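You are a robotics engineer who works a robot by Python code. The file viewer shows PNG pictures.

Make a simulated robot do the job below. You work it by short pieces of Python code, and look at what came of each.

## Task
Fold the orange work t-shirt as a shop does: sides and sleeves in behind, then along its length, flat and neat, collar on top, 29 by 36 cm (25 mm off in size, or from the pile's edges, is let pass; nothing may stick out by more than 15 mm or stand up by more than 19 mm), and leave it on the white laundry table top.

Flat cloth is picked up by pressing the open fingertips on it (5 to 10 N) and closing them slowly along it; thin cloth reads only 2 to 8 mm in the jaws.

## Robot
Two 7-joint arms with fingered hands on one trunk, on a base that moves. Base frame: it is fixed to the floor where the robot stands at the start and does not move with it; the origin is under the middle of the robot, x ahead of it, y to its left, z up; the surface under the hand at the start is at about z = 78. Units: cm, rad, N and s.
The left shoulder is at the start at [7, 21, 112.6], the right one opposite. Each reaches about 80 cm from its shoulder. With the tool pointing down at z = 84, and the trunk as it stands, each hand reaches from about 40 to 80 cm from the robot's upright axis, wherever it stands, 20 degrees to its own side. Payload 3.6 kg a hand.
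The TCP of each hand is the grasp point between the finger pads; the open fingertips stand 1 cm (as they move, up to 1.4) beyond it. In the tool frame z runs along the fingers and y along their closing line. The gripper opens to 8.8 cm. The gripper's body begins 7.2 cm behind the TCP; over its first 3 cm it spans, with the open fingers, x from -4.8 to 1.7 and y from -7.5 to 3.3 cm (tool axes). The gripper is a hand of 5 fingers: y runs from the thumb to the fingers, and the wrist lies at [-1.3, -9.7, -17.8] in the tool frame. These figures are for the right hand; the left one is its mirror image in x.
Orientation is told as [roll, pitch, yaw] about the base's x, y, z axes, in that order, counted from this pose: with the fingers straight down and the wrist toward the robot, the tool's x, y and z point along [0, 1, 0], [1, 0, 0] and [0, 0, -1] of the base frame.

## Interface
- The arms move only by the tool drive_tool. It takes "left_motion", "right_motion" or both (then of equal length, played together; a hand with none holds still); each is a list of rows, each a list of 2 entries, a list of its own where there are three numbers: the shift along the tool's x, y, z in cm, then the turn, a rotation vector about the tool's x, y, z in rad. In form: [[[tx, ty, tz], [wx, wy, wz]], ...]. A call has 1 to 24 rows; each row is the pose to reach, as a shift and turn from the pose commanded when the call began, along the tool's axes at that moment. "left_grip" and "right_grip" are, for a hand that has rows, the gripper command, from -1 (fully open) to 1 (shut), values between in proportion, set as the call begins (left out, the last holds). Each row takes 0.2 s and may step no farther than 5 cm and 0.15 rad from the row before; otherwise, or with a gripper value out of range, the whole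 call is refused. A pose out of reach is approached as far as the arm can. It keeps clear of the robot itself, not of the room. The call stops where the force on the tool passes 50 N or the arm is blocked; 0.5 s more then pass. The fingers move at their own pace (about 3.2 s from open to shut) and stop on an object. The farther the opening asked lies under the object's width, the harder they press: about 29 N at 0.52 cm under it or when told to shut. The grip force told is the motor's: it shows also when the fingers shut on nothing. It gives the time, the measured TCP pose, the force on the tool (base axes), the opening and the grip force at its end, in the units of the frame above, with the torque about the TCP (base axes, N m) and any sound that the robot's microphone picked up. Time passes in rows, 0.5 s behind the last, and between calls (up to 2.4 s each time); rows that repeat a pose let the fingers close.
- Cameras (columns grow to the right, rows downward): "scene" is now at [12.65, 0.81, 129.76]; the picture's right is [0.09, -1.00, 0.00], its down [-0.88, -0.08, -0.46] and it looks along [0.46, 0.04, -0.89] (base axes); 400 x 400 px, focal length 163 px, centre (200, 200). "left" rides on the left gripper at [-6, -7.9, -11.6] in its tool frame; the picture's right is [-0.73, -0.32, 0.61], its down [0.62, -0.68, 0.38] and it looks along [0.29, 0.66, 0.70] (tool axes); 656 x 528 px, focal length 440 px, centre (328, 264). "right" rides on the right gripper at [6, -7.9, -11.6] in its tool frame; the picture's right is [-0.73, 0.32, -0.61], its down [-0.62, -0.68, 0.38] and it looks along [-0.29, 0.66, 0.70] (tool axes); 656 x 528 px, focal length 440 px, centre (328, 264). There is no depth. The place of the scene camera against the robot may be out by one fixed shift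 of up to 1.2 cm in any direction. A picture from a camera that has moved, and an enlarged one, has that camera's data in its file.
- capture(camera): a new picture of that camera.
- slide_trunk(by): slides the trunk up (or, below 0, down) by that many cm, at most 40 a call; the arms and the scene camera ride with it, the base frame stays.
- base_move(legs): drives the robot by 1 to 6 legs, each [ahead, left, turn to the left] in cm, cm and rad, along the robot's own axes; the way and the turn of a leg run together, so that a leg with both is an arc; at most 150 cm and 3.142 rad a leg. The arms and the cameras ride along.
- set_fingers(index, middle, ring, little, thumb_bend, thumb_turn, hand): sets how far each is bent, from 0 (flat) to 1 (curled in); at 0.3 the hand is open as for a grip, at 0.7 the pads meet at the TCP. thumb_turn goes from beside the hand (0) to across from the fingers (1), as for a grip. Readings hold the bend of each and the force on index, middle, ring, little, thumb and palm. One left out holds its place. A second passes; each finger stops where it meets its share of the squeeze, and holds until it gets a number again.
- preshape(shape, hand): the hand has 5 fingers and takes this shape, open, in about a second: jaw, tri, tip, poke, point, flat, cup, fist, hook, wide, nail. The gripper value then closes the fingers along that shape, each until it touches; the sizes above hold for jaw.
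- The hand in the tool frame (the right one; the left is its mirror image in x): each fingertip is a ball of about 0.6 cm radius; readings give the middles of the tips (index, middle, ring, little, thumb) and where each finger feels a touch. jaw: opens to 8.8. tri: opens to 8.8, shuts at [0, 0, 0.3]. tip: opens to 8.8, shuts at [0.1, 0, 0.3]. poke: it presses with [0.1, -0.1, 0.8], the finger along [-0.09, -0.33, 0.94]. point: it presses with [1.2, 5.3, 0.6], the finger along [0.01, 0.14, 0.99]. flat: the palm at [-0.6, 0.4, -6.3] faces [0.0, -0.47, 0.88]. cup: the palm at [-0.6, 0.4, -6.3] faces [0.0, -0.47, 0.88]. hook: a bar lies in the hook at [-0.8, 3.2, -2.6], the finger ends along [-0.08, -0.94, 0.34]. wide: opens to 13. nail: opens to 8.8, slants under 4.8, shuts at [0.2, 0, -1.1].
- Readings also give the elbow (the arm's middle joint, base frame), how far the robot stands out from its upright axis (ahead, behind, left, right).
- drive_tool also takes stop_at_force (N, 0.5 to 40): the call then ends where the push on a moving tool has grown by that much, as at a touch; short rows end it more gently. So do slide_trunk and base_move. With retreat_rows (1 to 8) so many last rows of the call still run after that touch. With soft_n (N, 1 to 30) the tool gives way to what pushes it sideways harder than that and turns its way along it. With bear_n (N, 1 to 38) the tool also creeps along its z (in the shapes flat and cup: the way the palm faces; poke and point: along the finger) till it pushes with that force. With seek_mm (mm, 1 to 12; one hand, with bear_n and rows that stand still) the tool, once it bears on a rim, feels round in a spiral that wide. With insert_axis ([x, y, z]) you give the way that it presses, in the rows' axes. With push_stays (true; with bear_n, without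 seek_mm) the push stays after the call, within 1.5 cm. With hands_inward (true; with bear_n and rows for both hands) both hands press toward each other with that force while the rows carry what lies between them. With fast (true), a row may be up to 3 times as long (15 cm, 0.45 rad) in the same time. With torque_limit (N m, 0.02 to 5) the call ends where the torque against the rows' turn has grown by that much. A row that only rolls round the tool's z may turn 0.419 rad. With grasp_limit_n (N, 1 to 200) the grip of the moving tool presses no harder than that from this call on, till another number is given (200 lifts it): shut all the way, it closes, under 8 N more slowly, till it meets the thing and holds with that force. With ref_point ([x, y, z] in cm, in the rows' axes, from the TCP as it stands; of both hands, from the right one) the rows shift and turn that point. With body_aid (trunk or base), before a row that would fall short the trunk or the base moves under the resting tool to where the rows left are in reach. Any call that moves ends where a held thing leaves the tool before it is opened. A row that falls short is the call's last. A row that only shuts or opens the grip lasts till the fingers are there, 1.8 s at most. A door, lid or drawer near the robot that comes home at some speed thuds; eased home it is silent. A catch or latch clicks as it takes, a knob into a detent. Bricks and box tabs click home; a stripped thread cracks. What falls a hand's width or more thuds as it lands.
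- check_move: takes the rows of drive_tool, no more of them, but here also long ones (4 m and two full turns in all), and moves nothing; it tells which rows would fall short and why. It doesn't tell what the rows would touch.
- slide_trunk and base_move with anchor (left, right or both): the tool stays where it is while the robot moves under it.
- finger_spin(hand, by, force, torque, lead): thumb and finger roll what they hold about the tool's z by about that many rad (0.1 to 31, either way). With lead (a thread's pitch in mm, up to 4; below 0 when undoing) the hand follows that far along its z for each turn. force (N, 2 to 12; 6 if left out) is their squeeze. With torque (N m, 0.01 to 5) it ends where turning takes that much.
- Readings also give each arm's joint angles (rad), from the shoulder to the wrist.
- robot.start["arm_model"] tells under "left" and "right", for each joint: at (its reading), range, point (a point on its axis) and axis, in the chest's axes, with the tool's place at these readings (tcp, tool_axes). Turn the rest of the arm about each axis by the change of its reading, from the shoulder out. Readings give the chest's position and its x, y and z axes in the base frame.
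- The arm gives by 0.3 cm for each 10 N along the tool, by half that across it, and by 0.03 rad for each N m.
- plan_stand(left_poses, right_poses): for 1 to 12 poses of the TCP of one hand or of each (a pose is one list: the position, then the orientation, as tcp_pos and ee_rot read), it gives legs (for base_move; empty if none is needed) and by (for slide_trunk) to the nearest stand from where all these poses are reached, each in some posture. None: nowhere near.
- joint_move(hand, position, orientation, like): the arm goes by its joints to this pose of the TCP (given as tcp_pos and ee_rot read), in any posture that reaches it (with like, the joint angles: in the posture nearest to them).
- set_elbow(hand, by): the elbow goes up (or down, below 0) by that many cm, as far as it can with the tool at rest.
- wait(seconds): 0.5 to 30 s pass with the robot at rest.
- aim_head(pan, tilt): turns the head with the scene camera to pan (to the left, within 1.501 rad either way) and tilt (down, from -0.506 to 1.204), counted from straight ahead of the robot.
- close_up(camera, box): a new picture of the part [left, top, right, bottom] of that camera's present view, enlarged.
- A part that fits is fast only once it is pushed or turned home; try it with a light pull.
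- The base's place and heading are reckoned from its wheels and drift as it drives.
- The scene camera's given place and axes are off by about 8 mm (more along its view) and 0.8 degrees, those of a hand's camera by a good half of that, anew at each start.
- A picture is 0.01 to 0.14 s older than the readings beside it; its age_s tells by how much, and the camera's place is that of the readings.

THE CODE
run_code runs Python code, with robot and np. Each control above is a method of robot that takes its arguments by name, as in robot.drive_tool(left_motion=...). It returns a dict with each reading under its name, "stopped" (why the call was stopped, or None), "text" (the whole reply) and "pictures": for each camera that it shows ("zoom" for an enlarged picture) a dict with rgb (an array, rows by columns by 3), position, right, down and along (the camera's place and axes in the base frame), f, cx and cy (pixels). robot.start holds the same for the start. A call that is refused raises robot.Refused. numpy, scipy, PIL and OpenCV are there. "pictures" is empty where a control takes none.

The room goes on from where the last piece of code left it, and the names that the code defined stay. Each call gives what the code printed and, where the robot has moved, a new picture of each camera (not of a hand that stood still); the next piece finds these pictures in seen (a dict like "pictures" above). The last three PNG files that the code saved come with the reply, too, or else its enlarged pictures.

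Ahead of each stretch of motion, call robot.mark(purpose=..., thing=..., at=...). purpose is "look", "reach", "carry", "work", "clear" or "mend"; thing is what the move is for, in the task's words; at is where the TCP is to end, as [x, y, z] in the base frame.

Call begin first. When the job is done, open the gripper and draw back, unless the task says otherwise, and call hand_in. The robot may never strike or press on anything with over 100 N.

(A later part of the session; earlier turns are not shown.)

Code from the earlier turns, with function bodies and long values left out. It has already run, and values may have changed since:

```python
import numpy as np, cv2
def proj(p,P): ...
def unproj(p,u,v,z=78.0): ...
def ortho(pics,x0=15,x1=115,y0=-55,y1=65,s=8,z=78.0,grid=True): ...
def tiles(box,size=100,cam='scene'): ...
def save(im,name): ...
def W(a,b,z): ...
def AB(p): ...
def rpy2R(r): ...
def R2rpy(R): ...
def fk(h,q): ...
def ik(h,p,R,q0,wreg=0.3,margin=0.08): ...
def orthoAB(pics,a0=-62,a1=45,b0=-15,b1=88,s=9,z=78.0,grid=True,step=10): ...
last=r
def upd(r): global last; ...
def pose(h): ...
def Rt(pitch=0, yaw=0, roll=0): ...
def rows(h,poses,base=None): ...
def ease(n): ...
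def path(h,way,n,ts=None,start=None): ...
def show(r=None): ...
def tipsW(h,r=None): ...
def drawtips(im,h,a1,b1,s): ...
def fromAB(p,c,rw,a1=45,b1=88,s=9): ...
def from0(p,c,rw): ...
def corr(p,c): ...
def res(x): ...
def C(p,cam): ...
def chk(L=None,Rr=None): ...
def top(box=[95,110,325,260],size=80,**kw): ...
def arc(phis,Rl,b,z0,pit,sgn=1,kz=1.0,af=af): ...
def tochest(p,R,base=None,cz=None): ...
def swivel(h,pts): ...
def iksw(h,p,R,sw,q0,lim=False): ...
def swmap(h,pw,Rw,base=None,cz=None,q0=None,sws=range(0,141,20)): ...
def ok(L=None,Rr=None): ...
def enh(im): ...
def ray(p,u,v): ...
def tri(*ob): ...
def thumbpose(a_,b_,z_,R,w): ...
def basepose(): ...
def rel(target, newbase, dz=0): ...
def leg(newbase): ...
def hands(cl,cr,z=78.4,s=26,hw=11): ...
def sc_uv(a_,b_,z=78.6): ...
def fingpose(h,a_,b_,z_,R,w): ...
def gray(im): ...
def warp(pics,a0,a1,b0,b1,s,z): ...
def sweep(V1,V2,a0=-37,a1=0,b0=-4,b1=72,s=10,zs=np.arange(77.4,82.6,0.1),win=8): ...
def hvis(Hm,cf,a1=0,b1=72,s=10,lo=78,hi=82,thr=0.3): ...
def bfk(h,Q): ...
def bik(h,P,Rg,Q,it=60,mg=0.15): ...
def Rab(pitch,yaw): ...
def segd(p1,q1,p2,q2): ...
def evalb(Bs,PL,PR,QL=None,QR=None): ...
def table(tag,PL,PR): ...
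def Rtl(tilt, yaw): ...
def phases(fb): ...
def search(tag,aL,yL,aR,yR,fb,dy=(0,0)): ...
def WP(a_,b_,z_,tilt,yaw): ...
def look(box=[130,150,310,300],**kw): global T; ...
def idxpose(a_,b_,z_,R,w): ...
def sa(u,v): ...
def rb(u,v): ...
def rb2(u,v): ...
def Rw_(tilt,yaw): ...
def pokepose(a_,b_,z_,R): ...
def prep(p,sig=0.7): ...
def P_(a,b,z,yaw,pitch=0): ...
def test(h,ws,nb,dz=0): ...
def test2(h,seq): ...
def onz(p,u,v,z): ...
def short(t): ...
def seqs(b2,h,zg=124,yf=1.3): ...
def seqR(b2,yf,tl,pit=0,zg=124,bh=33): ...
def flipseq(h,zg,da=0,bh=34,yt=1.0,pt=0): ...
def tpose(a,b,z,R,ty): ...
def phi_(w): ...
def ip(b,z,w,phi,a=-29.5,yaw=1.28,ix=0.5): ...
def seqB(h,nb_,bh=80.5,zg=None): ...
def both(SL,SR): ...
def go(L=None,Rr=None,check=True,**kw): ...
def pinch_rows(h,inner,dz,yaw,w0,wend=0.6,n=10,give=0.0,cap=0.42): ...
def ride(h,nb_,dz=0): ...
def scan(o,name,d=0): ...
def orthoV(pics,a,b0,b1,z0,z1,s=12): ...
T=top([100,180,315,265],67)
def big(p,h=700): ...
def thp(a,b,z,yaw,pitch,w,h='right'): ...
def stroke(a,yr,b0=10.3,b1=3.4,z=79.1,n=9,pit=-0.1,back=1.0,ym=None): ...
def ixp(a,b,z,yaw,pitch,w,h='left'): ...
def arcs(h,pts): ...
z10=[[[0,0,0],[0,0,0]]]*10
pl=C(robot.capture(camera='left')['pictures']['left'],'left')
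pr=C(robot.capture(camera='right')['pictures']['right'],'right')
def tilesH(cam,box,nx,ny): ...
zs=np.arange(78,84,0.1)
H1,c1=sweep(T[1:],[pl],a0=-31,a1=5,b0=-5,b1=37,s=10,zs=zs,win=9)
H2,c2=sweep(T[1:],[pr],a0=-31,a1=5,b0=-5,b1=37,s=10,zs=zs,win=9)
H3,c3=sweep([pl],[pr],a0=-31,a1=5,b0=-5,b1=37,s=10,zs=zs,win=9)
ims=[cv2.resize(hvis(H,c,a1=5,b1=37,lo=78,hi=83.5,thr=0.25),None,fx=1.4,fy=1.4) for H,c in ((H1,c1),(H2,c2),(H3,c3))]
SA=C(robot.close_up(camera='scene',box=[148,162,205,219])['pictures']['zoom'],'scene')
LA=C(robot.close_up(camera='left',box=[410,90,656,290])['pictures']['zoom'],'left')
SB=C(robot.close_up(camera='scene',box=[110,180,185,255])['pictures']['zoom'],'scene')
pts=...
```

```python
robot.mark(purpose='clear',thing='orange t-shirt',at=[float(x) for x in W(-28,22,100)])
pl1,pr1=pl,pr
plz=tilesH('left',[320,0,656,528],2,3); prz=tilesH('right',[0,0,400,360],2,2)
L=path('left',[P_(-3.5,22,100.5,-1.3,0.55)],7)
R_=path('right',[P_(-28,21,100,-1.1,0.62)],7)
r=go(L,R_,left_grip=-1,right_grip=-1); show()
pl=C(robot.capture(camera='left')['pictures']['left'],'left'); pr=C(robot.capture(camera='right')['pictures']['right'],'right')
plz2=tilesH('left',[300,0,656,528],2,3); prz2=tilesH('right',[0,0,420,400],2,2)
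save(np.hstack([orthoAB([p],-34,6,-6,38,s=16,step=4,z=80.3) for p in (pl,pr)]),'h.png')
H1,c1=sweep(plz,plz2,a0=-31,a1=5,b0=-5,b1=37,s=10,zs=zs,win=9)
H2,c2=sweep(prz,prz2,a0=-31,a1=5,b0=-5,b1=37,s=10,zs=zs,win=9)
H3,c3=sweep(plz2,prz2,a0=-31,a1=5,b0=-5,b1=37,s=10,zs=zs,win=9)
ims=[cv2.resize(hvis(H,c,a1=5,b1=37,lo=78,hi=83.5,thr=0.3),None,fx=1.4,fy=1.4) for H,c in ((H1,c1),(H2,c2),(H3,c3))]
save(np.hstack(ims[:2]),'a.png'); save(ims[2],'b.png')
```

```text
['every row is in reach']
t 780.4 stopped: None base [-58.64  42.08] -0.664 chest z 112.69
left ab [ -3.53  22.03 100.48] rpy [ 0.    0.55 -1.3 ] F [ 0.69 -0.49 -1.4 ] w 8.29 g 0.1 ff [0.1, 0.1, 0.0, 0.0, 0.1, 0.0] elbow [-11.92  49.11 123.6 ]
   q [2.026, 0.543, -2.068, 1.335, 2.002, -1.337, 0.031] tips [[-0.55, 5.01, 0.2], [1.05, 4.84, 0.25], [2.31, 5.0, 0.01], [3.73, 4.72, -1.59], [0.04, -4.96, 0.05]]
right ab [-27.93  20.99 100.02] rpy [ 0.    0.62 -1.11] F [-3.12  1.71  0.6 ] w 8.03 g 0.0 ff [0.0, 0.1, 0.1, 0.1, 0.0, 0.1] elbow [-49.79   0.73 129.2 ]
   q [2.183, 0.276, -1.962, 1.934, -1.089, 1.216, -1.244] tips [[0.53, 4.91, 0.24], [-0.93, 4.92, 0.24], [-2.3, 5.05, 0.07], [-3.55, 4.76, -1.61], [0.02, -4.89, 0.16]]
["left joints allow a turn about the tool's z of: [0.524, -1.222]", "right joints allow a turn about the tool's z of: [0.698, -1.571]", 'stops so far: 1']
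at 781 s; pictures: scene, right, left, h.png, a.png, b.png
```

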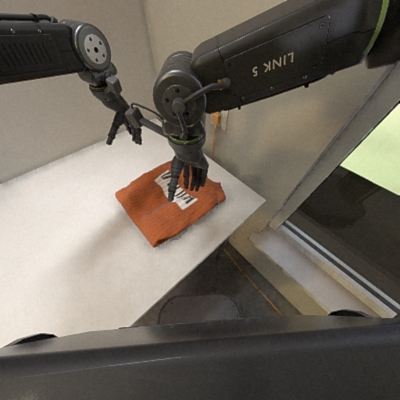

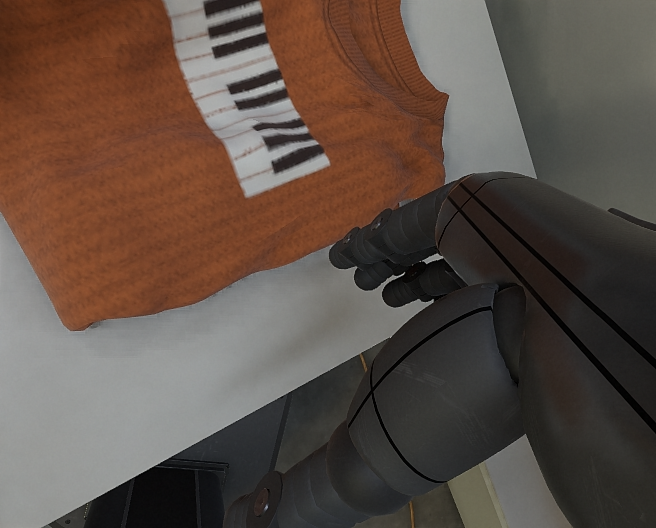

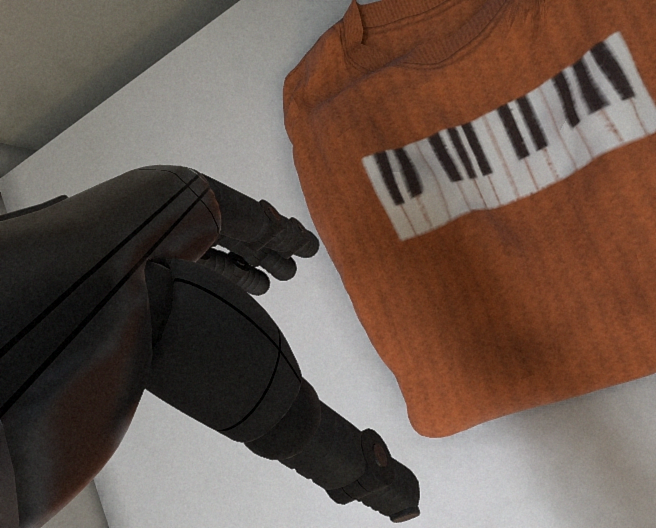

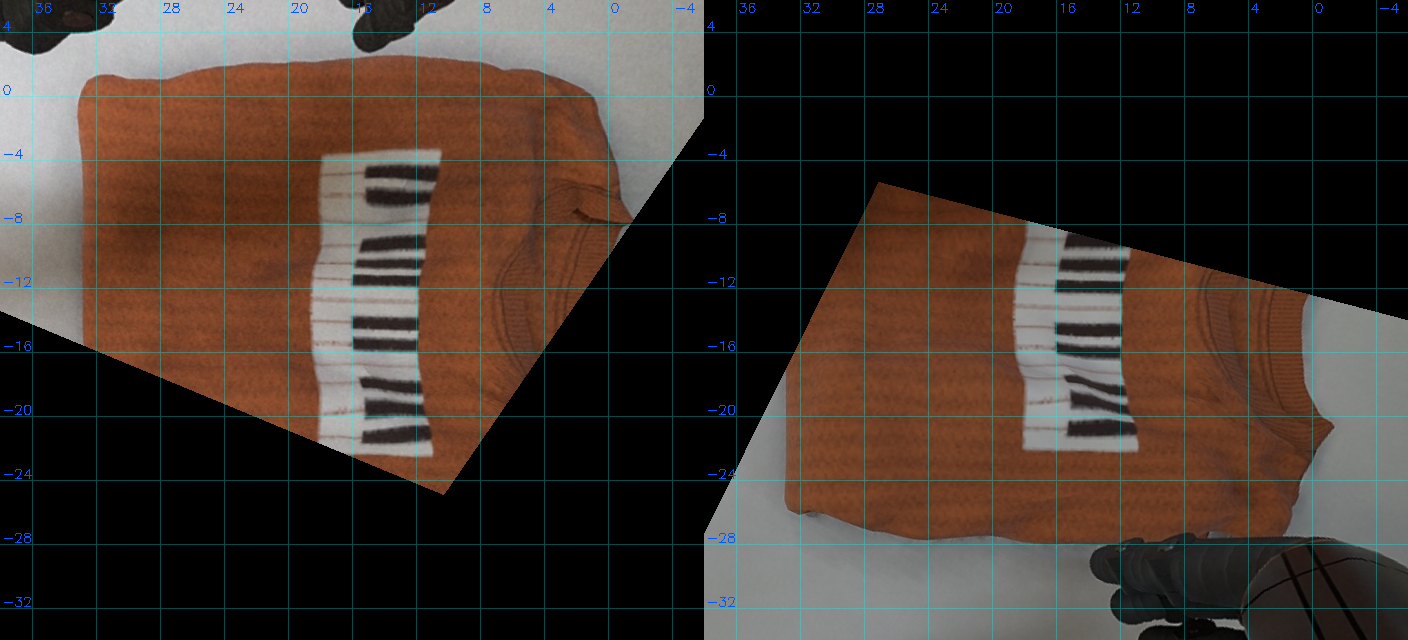

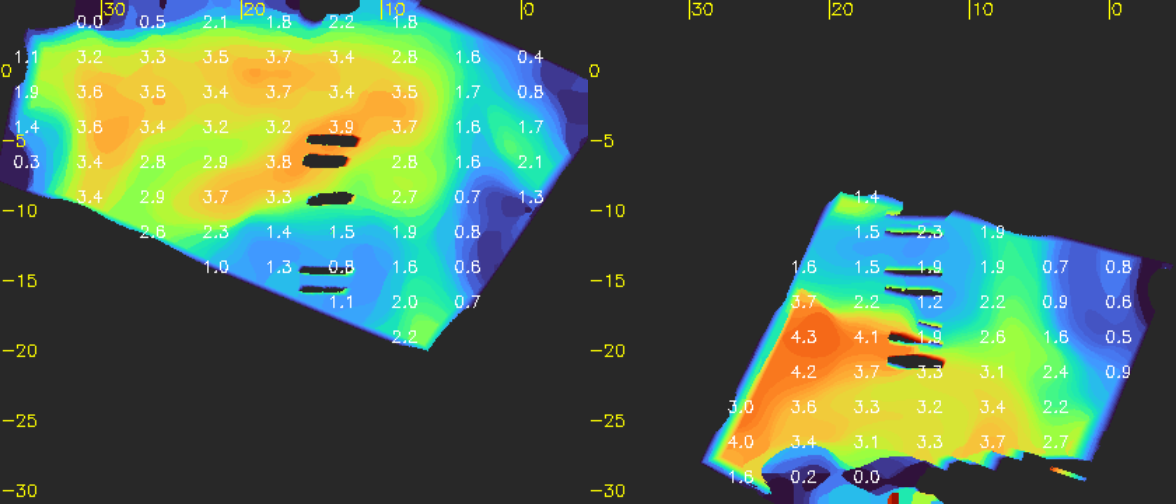

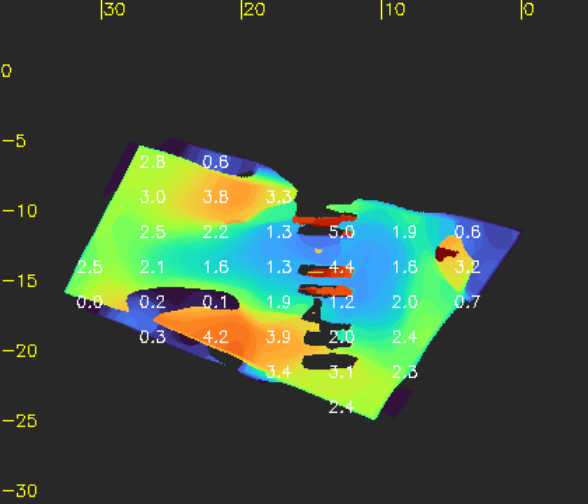

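```python
print(last['trunk travel left (down, up)'],last['stands out'])
SL=[P_(-2.0,8,90,-1.35,0.2),P_(-2.0,1.7,79.5,-1.35,0),P_(-1.8,-0.8,85.5,-1.35,0.05),P_(-1.8,-1.2,79.7,-1.35,0.03),P_(-1.6,-3,79.6,-1.35,0.08)]
SR=[P_(-24.4,8,90,-1.3,0.2),P_(-24.4,1.9,79.5,-1.3,0),P_(-24.4,-0.8,85.5,-1.2,0.25),P_(-24.4,-1.2,79.7,-1.3,0.03),P_(-24.2,-3,79.6,-1.3,0.08)]
for nb,dz in [(basepose(),-8),(np.array([-58.6,39,-0.8]),0),(np.array([-58.6,38,-0.85]),0),(np.array([-58.6,40,-0.9]),0)]:
    print(nb,dz,short(both([(w_,nb,dz) for w_ in SL],[(w_,nb,dz) for w_ in SR])))
```

```text
[-66.3, 27.7] [63.0, 27.0, 43.0, 33.0]
[-58.64  42.08  -0.66] -8  row 5 (row 5: the arm is stretched; short by 1.6 cm and 0.
[-58.6  39.   -0.8] 0 OK
[-58.6   38.    -0.85] 0 OK
[-58.6  40.   -0.9] 0 OK
at 783 s; pictures: scene
```

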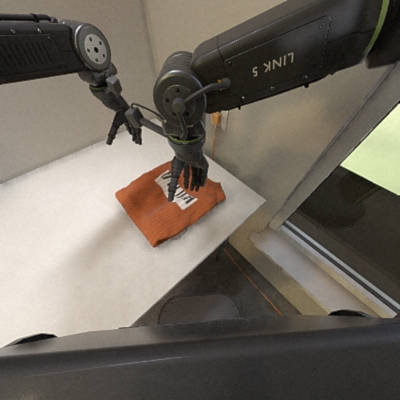

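```python
nbf=np.array([-58.6,39,-0.8])
robot.mark(purpose='reach',thing='orange t-shirt, shoulders',at=[float(x) for x in W(-24.4,2.0,84.5)])
r=upd(robot.base_move(legs=[leg(nbf)])); print(r['stopped'],basepose())
L=path('left',[P_(-3,4,91,-1.38,0.2),P_(-2.3,1.8,84.5,-1.35,0.05)],12)
R_=path('right',[P_(-26,4.5,91,-1.28,0.25),P_(-24.4,2.0,84.5,-1.3,0.05)],12)
r=go(L,R_,left_grip=1-3.1/4.4,right_grip=1-3.1/4.4); show()
hands((-5,3),(-22,3),z=79.2)
```

```text
None [-58.8   38.66  -0.8 ]
['every row is in reach']
t 787.4 stopped: None base [-58.8   38.66] -0.803 chest z 112.73
left ab [-2.27  1.76 84.48] rpy [-0.    0.05 -1.36] F [ 0.54  0.39 -0.6 ] w 3.13 g 0.2 ff [0.0, 0.1, 0.1, 0.1, 0.0, 0.1] elbow [-10.05  37.25 113.5 ]
   q [1.646, 0.518, -2.059, 1.201, 1.744, -0.581, 0.108] tips [[-0.51, 2.13, 0.24], [0.9, 2.09, 0.25], [2.27, 2.24, 0.03], [3.59, 2.55, -1.05], [0.03, -2.16, 0.19]]
right ab [-24.4    1.95  84.47] rpy [-0.    0.05 -1.3 ] F [-0.44  1.45  0.9 ] w 3.13 g 0.0 ff [0.1, 0.0, 0.1, 0.1, 0.1, 0.0] elbow [-47.79  -1.57 121.1 ]
   q [1.908, 0.044, -2.276, 1.747, -1.873, 1.189, -0.857] tips [[0.47, 2.15, 0.32], [-0.92, 2.21, 0.42], [-2.29, 2.19, 0.0], [-3.59, 2.41, -1.07], [0.04, -2.14, 0.19]]
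["left joints allow a turn about the tool's z of: [0.698, -1.745]", "right joints allow a turn about the tool's z of: [1.047, -1.396]", 'stops so far: 1']
at 787 s; pictures: scene, right, left, h.png
```

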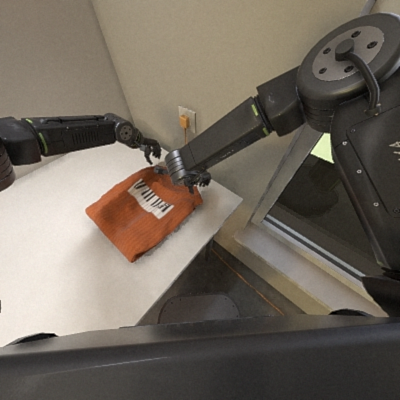

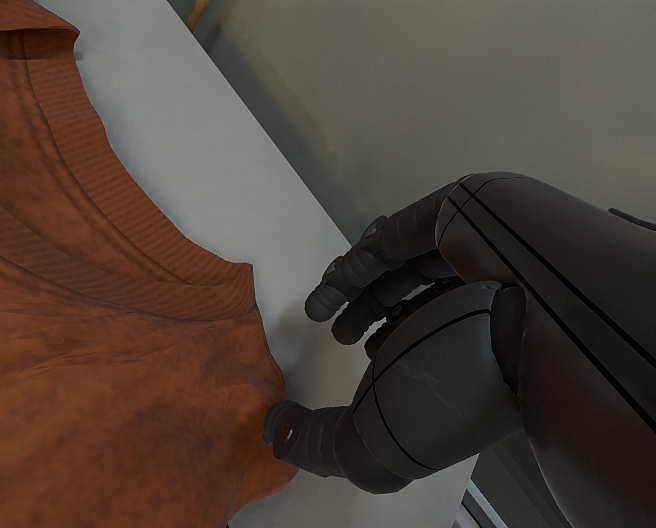

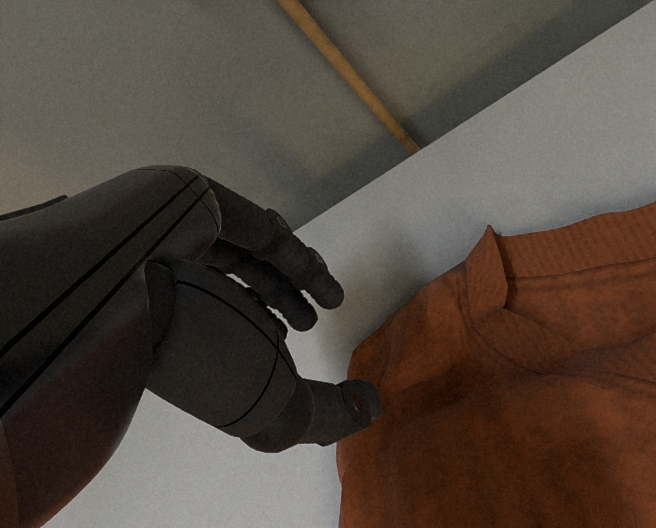

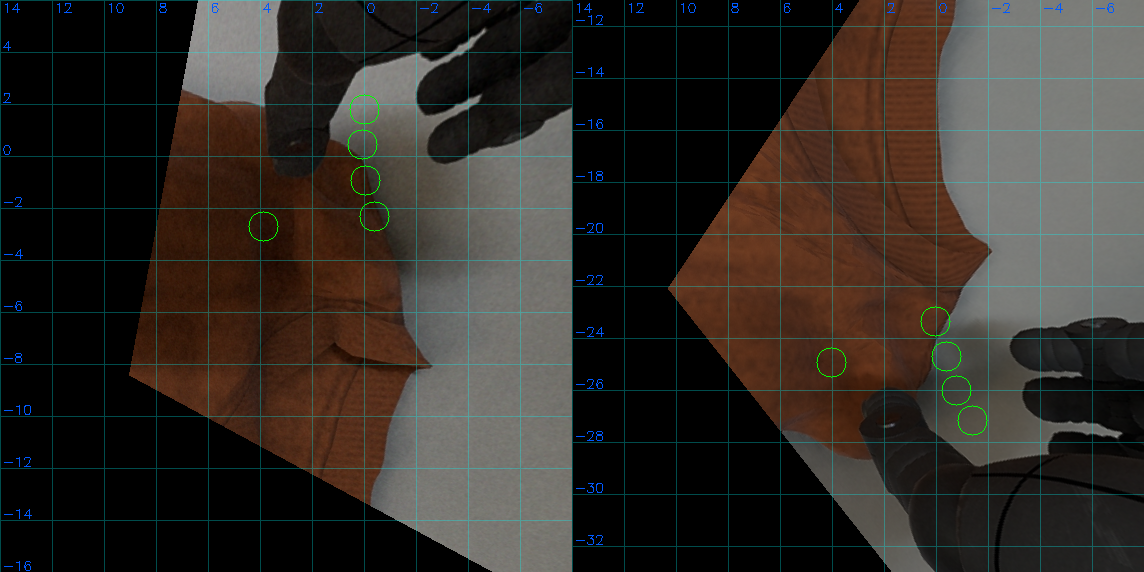

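```python
robot.mark(purpose='reach',thing='orange t-shirt, shoulders',at=[float(x) for x in W(-24.2,1.0,79.3)])
L=path('left',[P_(-2.2,0.8,81.5,-1.37,0.08),P_(-2.2,0.75,79.45,-1.37,0.08)],7)
R_=path('right',[P_(-24.2,1.0,81.5,-1.45,0.08),P_(-24.2,0.95,79.45,-1.45,0.08)],7)
r=go(L,R_); print(last['left_wrist_force'],last['right_wrist_force'])
z7=[[[0,0,0],[0,0,0]]]*7
r=upd(robot.drive_tool(left_motion=z7,right_motion=z7,bear_n=5)); show()
hands((-5,3),(-22,3),z=78.8)
```

```text
['every row is in reach']
[0.4, 0.4, -0.7] [-0.5, 1.1, 0.6]
t 791.2 stopped: None base [-58.8   38.66] -0.803 chest z 112.71
left ab [-2.19  0.76 79.18] rpy [ 0.    0.07 -1.37] F [0.16 0.23 5.8 ] w 2.82 g 0.0 ff [4.9, 0.0, 0.0, 0.0, 0.0, 0.0] elbow [-11.33  34.61 109.8 ]
   q [1.517, 0.422, -2.049, 1.018, 1.812, -0.548, -0.014] tips [[-0.51, 2.13, 0.24], [0.9, 2.09, 0.25], [2.27, 2.24, 0.03], [3.59, 2.55, -1.05], [0.02, -2.24, 0.27]]
right ab [-24.26   0.97  79.18] rpy [ 0.    0.07 -1.45] F [-0.2  -0.03  4.9 ] w 3.15 g 0.1 ff [0.0, 0.1, 0.0, 0.0, 0.1, 0.0] elbow [-46.88  -2.13 115.7 ]
   q [1.728, 0.033, -2.264, 1.595, -1.909, 1.241, -0.789] tips [[0.55, 2.14, 0.23], [-0.92, 2.21, 0.42], [-2.29, 2.19, 0.0], [-3.59, 2.41, -1.07], [0.04, -2.14, 0.19]]
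["left joints allow a turn about the tool's z of: [0.524, 0.0]", "right joints allow a turn about the tool's z of: [0.873, -1.571]", 'stops so far: 1']
at 791 s; pictures: scene, right, left, h.png
```

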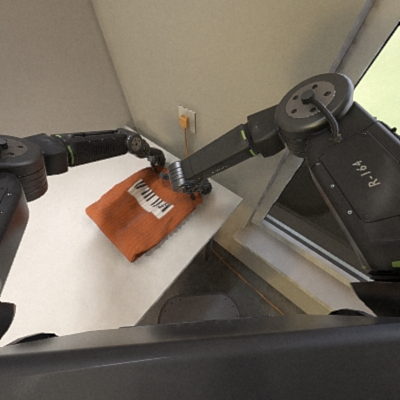

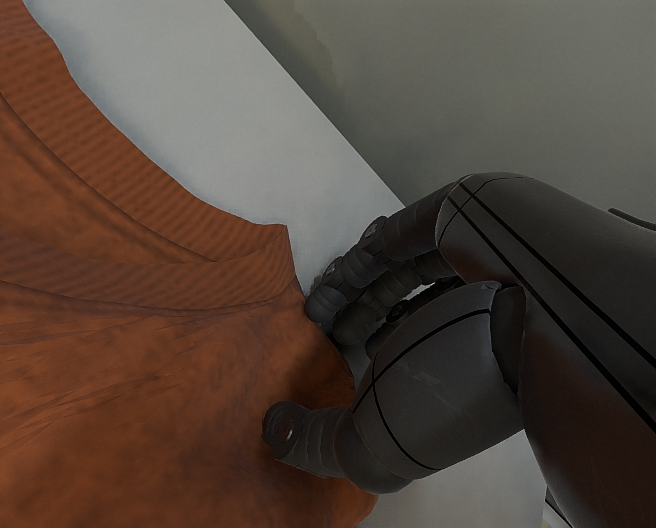

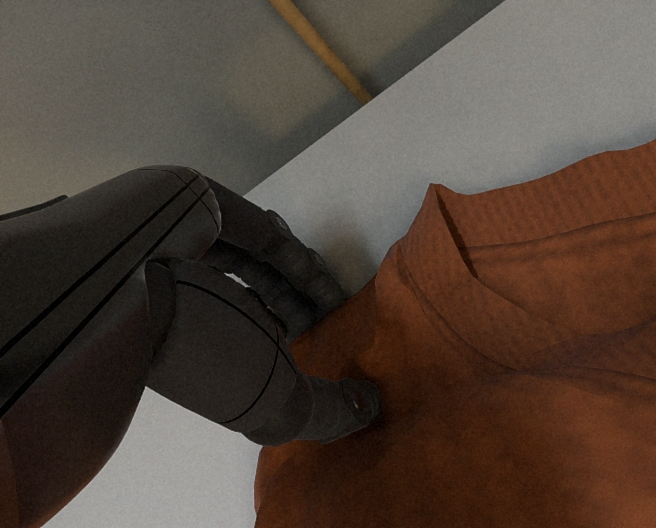

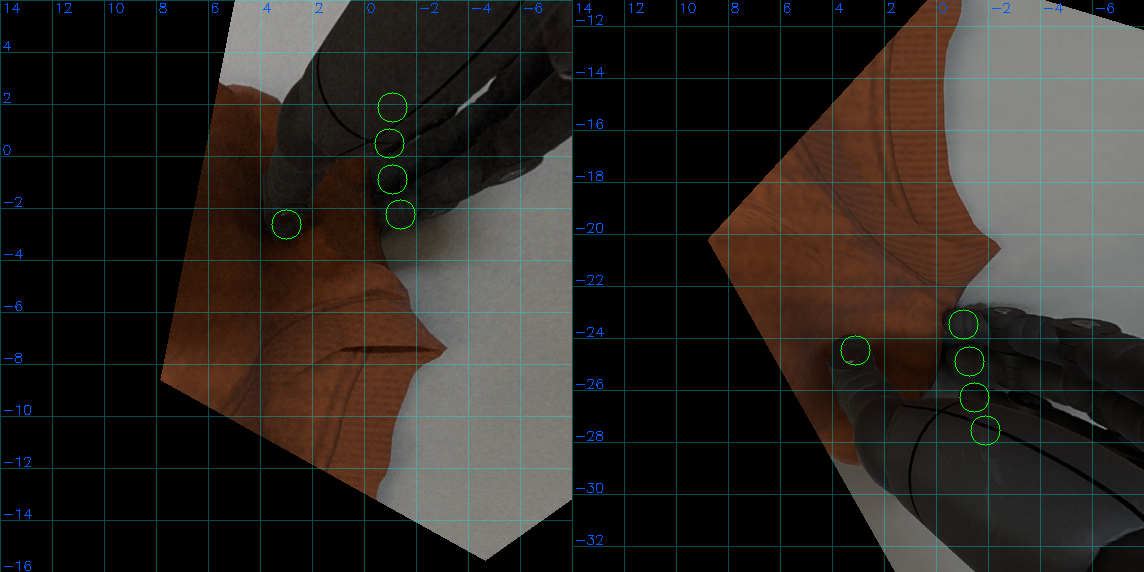

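```python
r=upd(robot.drive_tool(left_motion=z10,right_motion=z10,bear_n=5,left_grip=1,right_grip=1,grasp_limit_n=12)); show()
robot.mark(purpose='work',thing='orange t-shirt, draw the front out to length',at=[float(x) for x in W(-24.2,1.3,84)])
L=path('left',[P_(-2.1,1.2,84,-1.37,0.12)],6)
R_=path('right',[P_(-24.25,1.4,84,-1.4,0.25)],6)
r=go(L,R_); show()
look(box=[75,150,215,280],a0=-36,a1=8,b0=-10,b1=40,s=16,z=80.3)
S=robot.close_up(camera='scene',box=[80,140,210,270])['pictures']['zoom']
save(cv2.resize(enh(S['rgb']),None,fx=2,fy=2,interpolation=cv2.INTER_CUBIC),'a.png')
```

```text
t 795.5 stopped: None base [-58.8   38.66] -0.803 chest z 112.7
left ab [-2.23  0.75 79.17] rpy [ 0.    0.08 -1.36] F [-1.15  0.21  4.7 ] w 0.0 g 11.8 ff [0.1, 0.0, 0.0, 0.0, 0.1, 0.0] elbow [-11.43  34.59 109.8 ]
   q [1.515, 0.421, -2.047, 1.014, 1.812, -0.553, -0.016] tips [[-0.57, 0.21, 0.35], [0.99, 0.3, 0.42], [2.36, -0.1, 0.02], [3.48, 0.0, -1.0], [0.24, -1.09, 0.28]]
right ab [-24.26   1.    79.15] rpy [ 0.    0.08 -1.45] F [-1.84  1.32  4.9 ] w 0.0 g 11.7 ff [0.0, 0.2, 0.1, 0.0, 0.1, 0.0] elbow [-46.88  -2.13 115.6 ]
   q [1.726, 0.033, -2.262, 1.592, -1.906, 1.239, -0.796] tips [[0.8, 0.37, 0.44], [-1.21, 0.26, 0.44], [-2.25, -0.14, 0.02], [-3.61, 0.05, -1.05], [-0.02, -0.72, 0.44]]
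["left joints allow a turn about the tool's z of: [0.524, 0.0]", "right joints allow a turn about the tool's z of: [0.873, -1.571]", 'stops so far: 1']
['every row is in reach']
t 797.2 stopped: None base [-58.8   38.66] -0.803 chest z 112.7
left ab [-2.06  1.18 83.7 ] rpy [-0.    0.12 -1.37] F [-0.13  0.18 -1.7 ] w 0.0 g 12.3 ff [0.0, 0.0, 0.0, 0.0, 0.0, 0.0] elbow [-10.86  35.4  112.4 ]
   q [1.604, 0.454, -2.018, 1.072, 1.817, -0.681, -0.005] tips [[-0.57, 0.21, 0.35], [0.99, 0.3, 0.42], [2.36, -0.1, 0.02], [3.48, 0.0, -1.0], [0.24, -1.0, 0.28]]
right ab [-24.22   1.33  83.8 ] rpy [ 0.    0.25 -1.4 ] F [-1.5   1.68  0.2 ] w 0.0 g 11.8 ff [0.1, 0.0, 0.0, 0.0, 0.0, 0.1] elbow [-49.76  -4.33 118.2 ]
   q [1.801, 0.157, -2.155, 1.632, -1.74, 1.199, -1.021] tips [[0.79, 0.49, 0.44], [-0.93, 0.39, 0.5], [-2.25, -0.14, 0.02], [-3.61, 0.05, -1.05], [0.2, -0.48, 0.27]]
["left joints allow a turn about the tool's z of: [0.524, -1.745]", "right joints allow a turn about the tool's z of: [0.873, -1.222]", 'stops so far: 1']
at 797 s; pictures: scene, right, left, o.png, a.png
```

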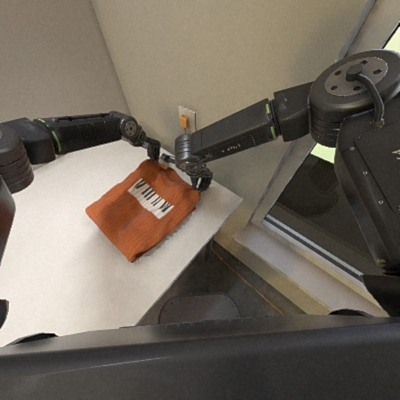

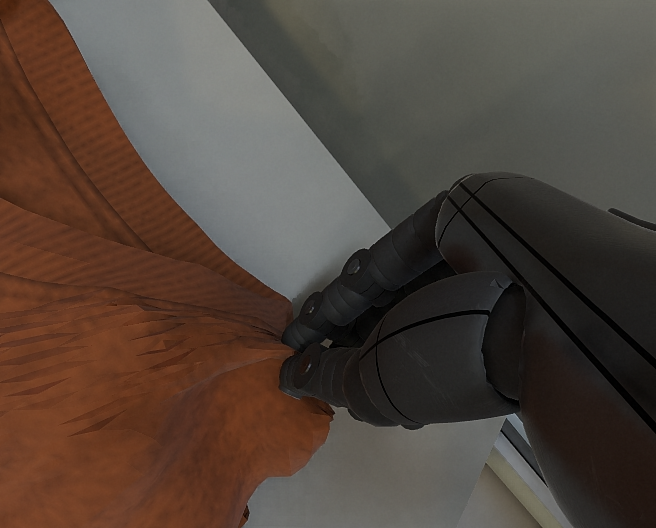

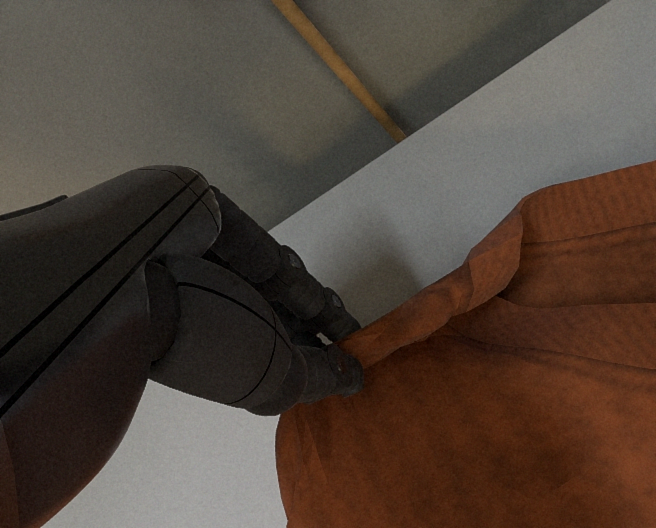

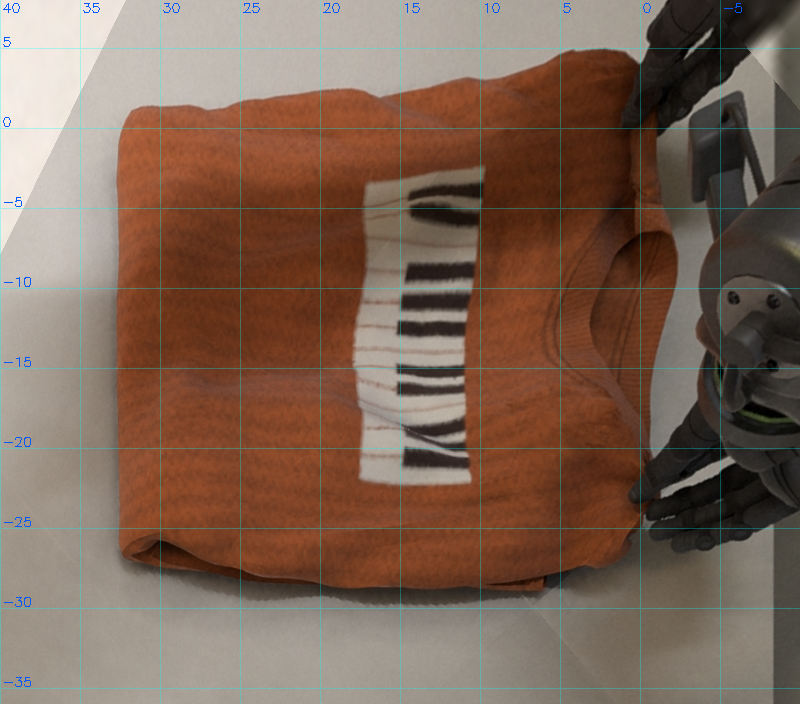

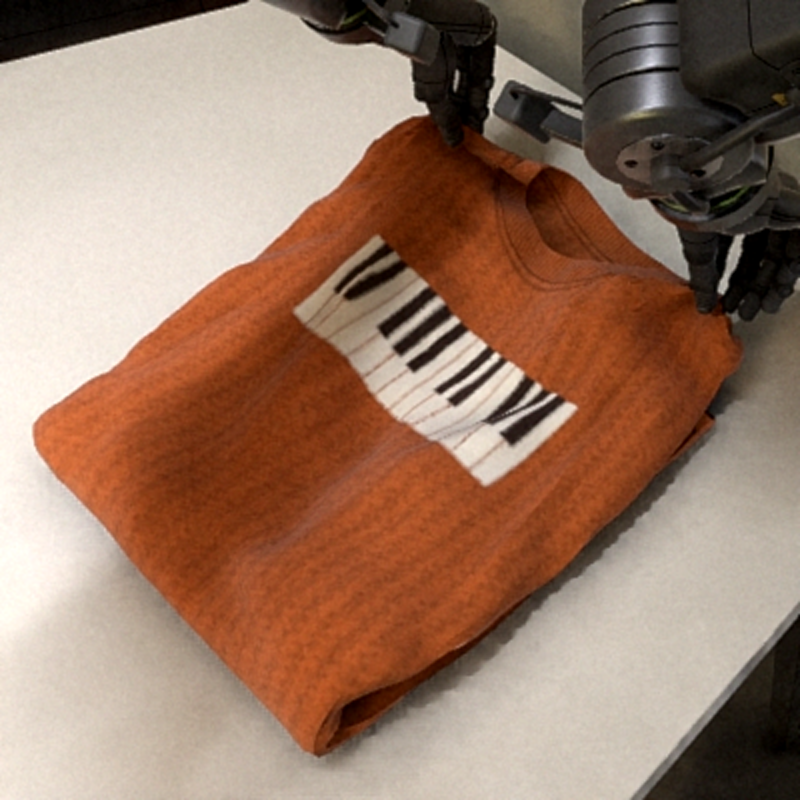

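```python
robot.mark(purpose='work',thing='orange t-shirt, draw the front out to length',at=[float(x) for x in W(-24.1,-2.2,86.5)])
L=path('left',[P_(-2.1,0.4,86,-1.37,0.12),P_(-2.1,-1.9,86.5,-1.37,0.12)],10)
R_=path('right',[P_(-24.1,0.3,86,-1.4,0.25),P_(-24.1,-2.2,86.5,-1.4,0.25)],10)
r=go(L,R_); show()
look(box=[75,145,220,280],a0=-36,a1=8,b0=-10,b1=40,s=16,z=80.3)
S=robot.close_up(camera='scene',box=[85,138,215,268])['pictures']['zoom']
save(cv2.resize(enh(S['rgb']),None,fx=2,fy=2,interpolation=cv2.INTER_CUBIC),'a.png')
```

```text
['every row is in reach']
t 799.7 stopped: None base [-58.8   38.66] -0.803 chest z 112.7
left ab [-2.09 -1.88 86.49] rpy [ 0.01  0.13 -1.36] F [ 0.28  0.76 -1.3 ] w 0.0 g 11.9 ff [0.1, 0.0, 0.1, 0.0, 0.1, 0.0] elbow [-12.32  32.62 112.7 ]
   q [1.609, 0.354, -1.958, 0.922, 1.848, -0.775, -0.047] tips [[-0.57, 0.21, 0.35], [0.99, 0.3, 0.42], [2.36, -0.1, 0.02], [3.48, 0.0, -1.0], [0.24, -1.0, 0.28]]
right ab [-24.11  -2.18  86.51] rpy [ 0.    0.25 -1.4 ] F [-1.38  1.59  0.7 ] w 0.0 g 11.5 ff [0.0, 0.0, 0.1, 0.0, 0.1, 0.1] elbow [-51.52  -5.33 119.3 ]
   q [1.84, 0.222, -2.135, 1.592, -1.696, 1.21, -1.148] tips [[0.79, 0.49, 0.44], [-0.93, 0.39, 0.5], [-2.25, -0.14, 0.02], [-3.61, 0.05, -1.05], [0.2, -0.48, 0.27]]
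["left joints allow a turn about the tool's z of: [0.349, -1.571]", "right joints allow a turn about the tool's z of: [0.873, -1.396]", 'stops so far: 1']
at 800 s; pictures: scene, right, left, o.png, a.png
```

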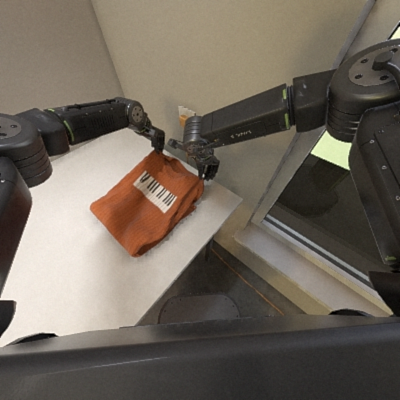

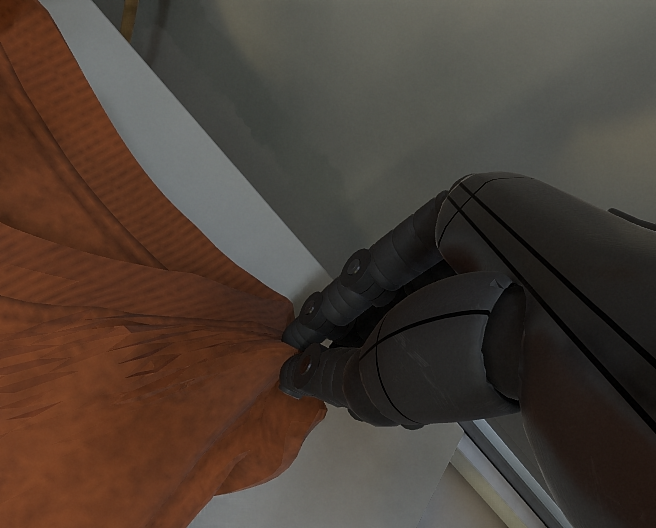

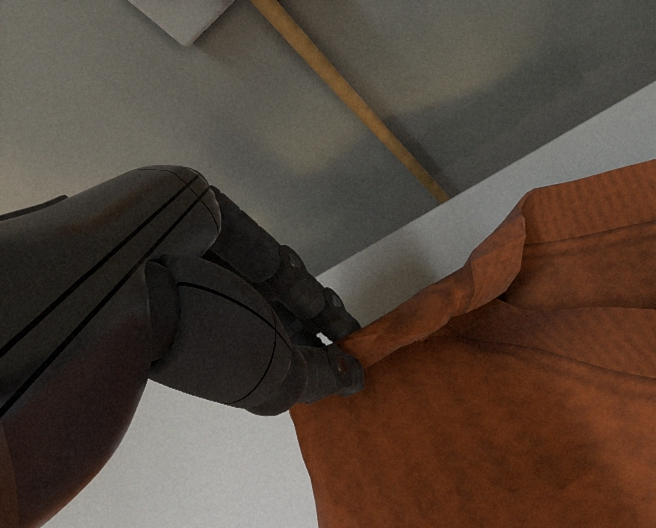

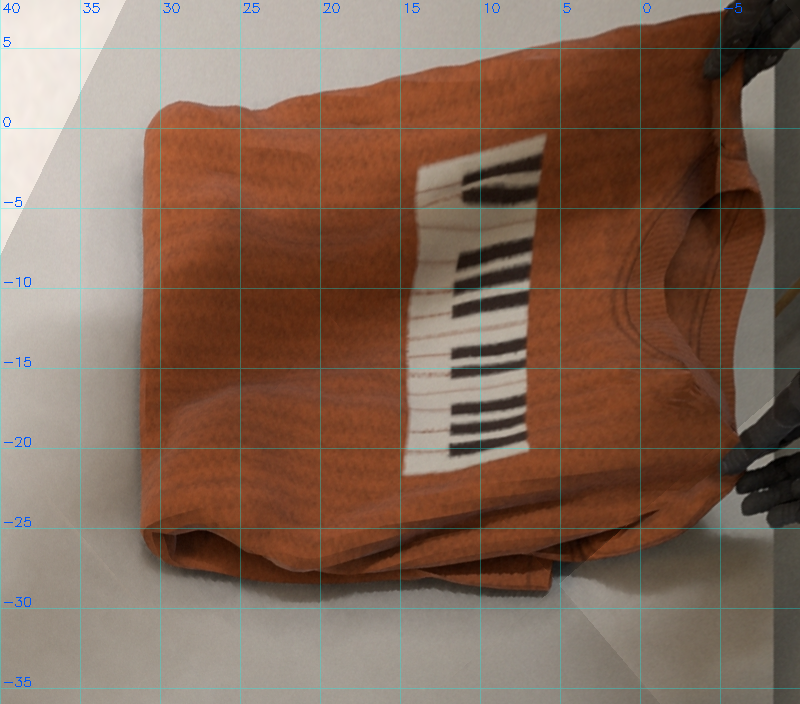

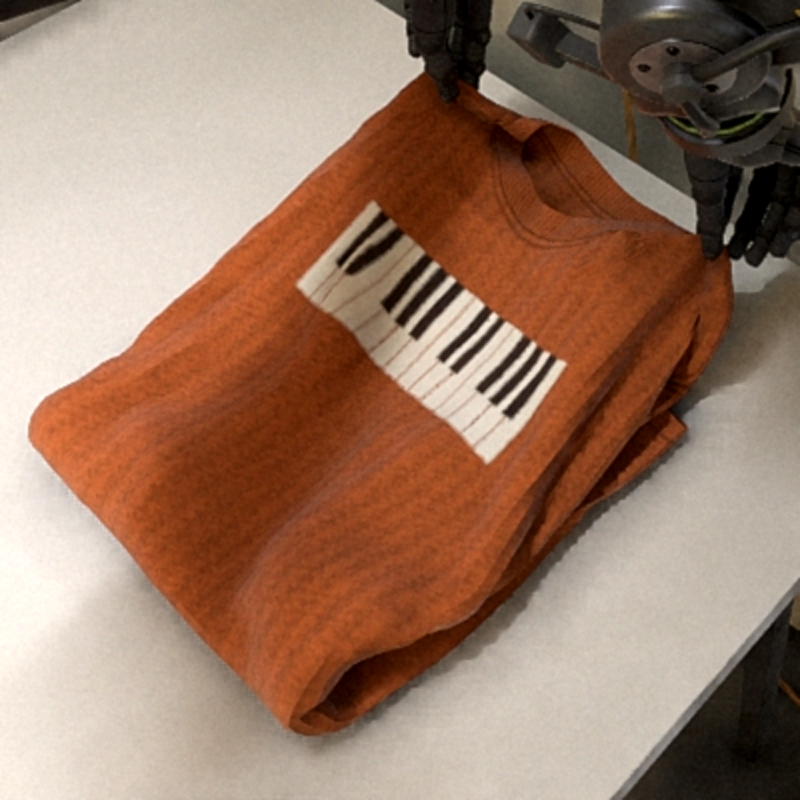

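```python
robot.mark(purpose='work',thing='orange t-shirt, lay the shoulders down',at=[float(x) for x in W(-24.3,-2.7,79.7)])
L=path('left',[P_(-2.1,-2.5,83,-1.37,0.1),P_(-2.1,-2.3,79.8,-1.37,0.08)],9)
R_=path('right',[P_(-24.3,-2.9,83,-1.42,0.15),P_(-24.3,-2.7,79.7,-1.45,0.08)],9)
r=go(L,R_); show()
look(box=[75,145,220,280],a0=-36,a1=8,b0=-10,b1=40,s=16,z=80.3)
S=robot.close_up(camera='scene',box=[85,138,215,268])['pictures']['zoom']
save(cv2.resize(enh(S['rgb']),None,fx=2,fy=2,interpolation=cv2.INTER_CUBIC),'a.png')
hands((-5,0),(-22,0),z=78.8)
```

```text
['every row is in reach']
t 802.3 stopped: None base [-58.8   38.66] -0.803 chest z 112.79
left ab [-2.18 -2.36 79.81] rpy [-0.    0.08 -1.37] F [ 0.38  0.16 -0.7 ] w 0.0 g 12.3 ff [0.0, 0.1, 0.0, 0.1, 0.0, 0.0] elbow [-13.17  31.66 108.5 ]
   q [1.463, 0.312, -1.951, 0.815, 1.868, -0.634, -0.138] tips [[-0.57, 0.21, 0.35], [0.99, 0.3, 0.42], [2.36, -0.1, 0.02], [3.48, 0.0, -1.0], [0.24, -1.0, 0.28]]
right ab [-24.32  -2.71  79.73] rpy [-0.    0.08 -1.45] F [-0.69  1.1   2.1 ] w 0.0 g 12.4 ff [0.0, 0.0, 0.0, 0.0, 0.0, 0.1] elbow [-48.54  -3.72 115.7 ]
   q [1.726, 0.108, -2.257, 1.56, -1.927, 1.215, -0.89] tips [[0.79, 0.49, 0.44], [-0.93, 0.39, 0.5], [-2.25, -0.14, 0.02], [-3.61, 0.05, -1.05], [0.2, -0.48, 0.27]]
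["left joints allow a turn about the tool's z of: [0.349, -1.396]", "right joints allow a turn about the tool's z of: [0.873, -1.396]", 'stops so far: 1']
at 803 s; pictures: scene, right, left, o.png, a.png, h.png
```

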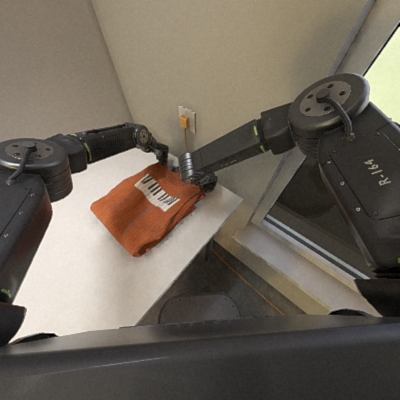

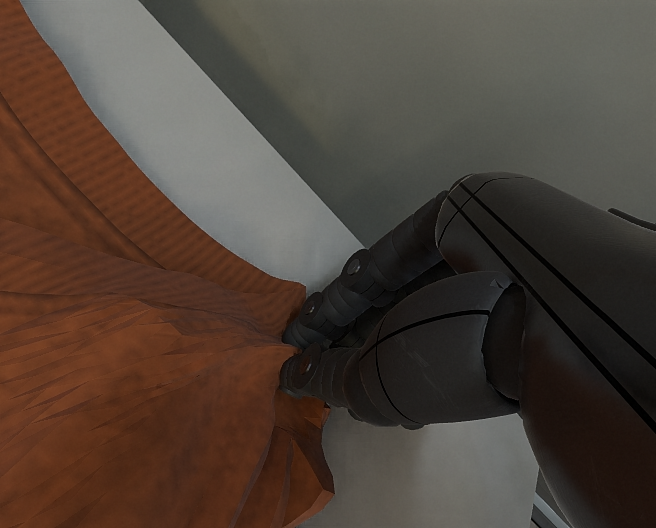

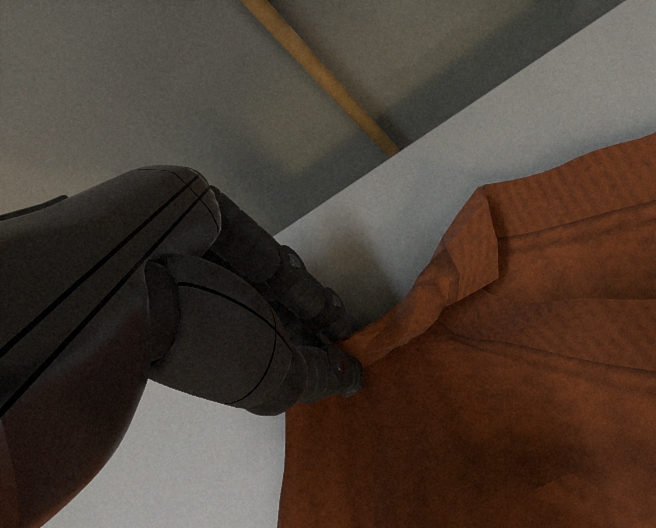

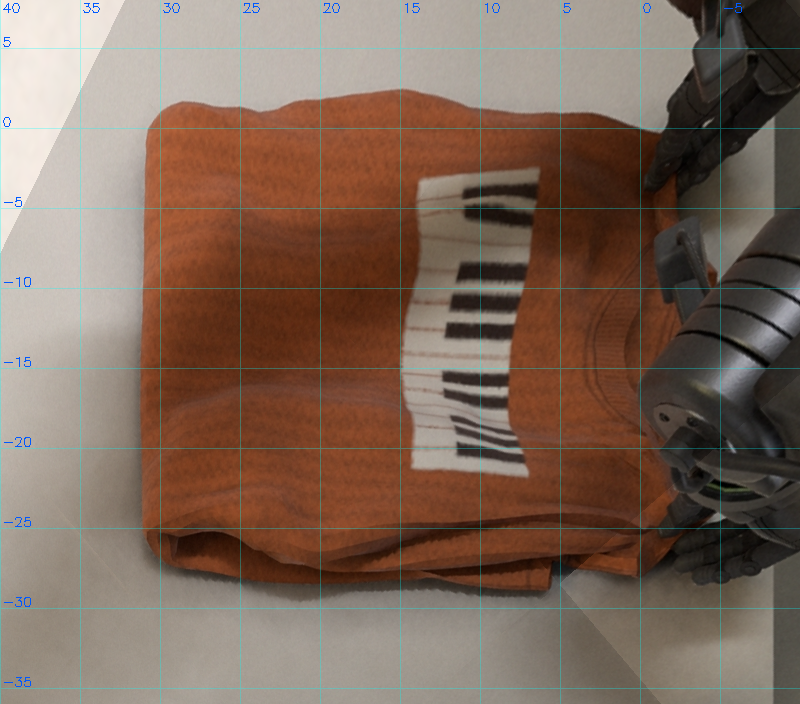

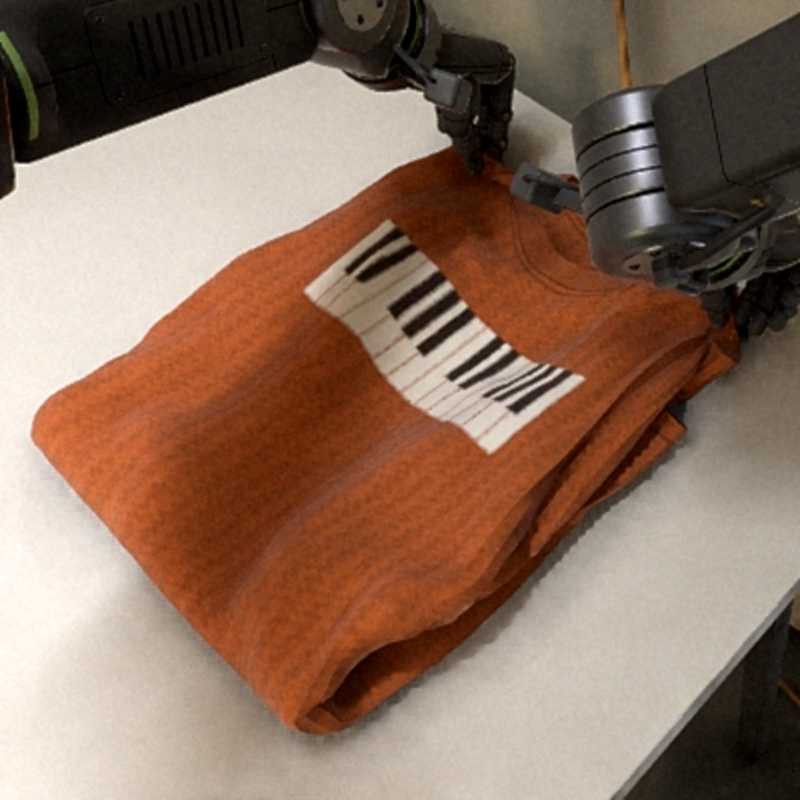

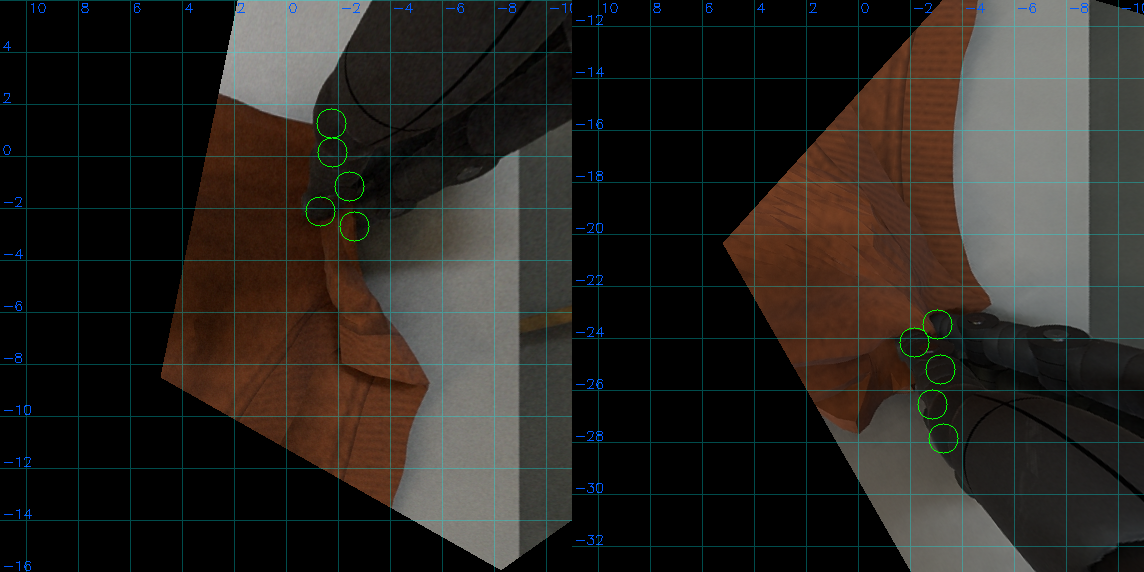

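```python
SA=C(robot.close_up(camera='scene',box=[115,205,182,272])['pictures']['zoom'],'scene')
SB=C(robot.close_up(camera='scene',box=[155,175,222,242])['pictures']['zoom'],'scene')
def gam(im,g=0.65): return (255*(im/255.)**g).astype(np.uint8)
save(cv2.resize(gam(enh(SA['rgb'])),None,fx=2.2,fy=2.2,interpolation=cv2.INTER_CUBIC),'a.png')
save(cv2.resize(gam(enh(SB['rgb'])),None,fx=2.2,fy=2.2,interpolation=cv2.INTER_CUBIC),'b.png')
print(AB(SA['position']))
```

```text
[-49.46  27.91 130.14]
at 803 s; pictures: a.png, b.png
```

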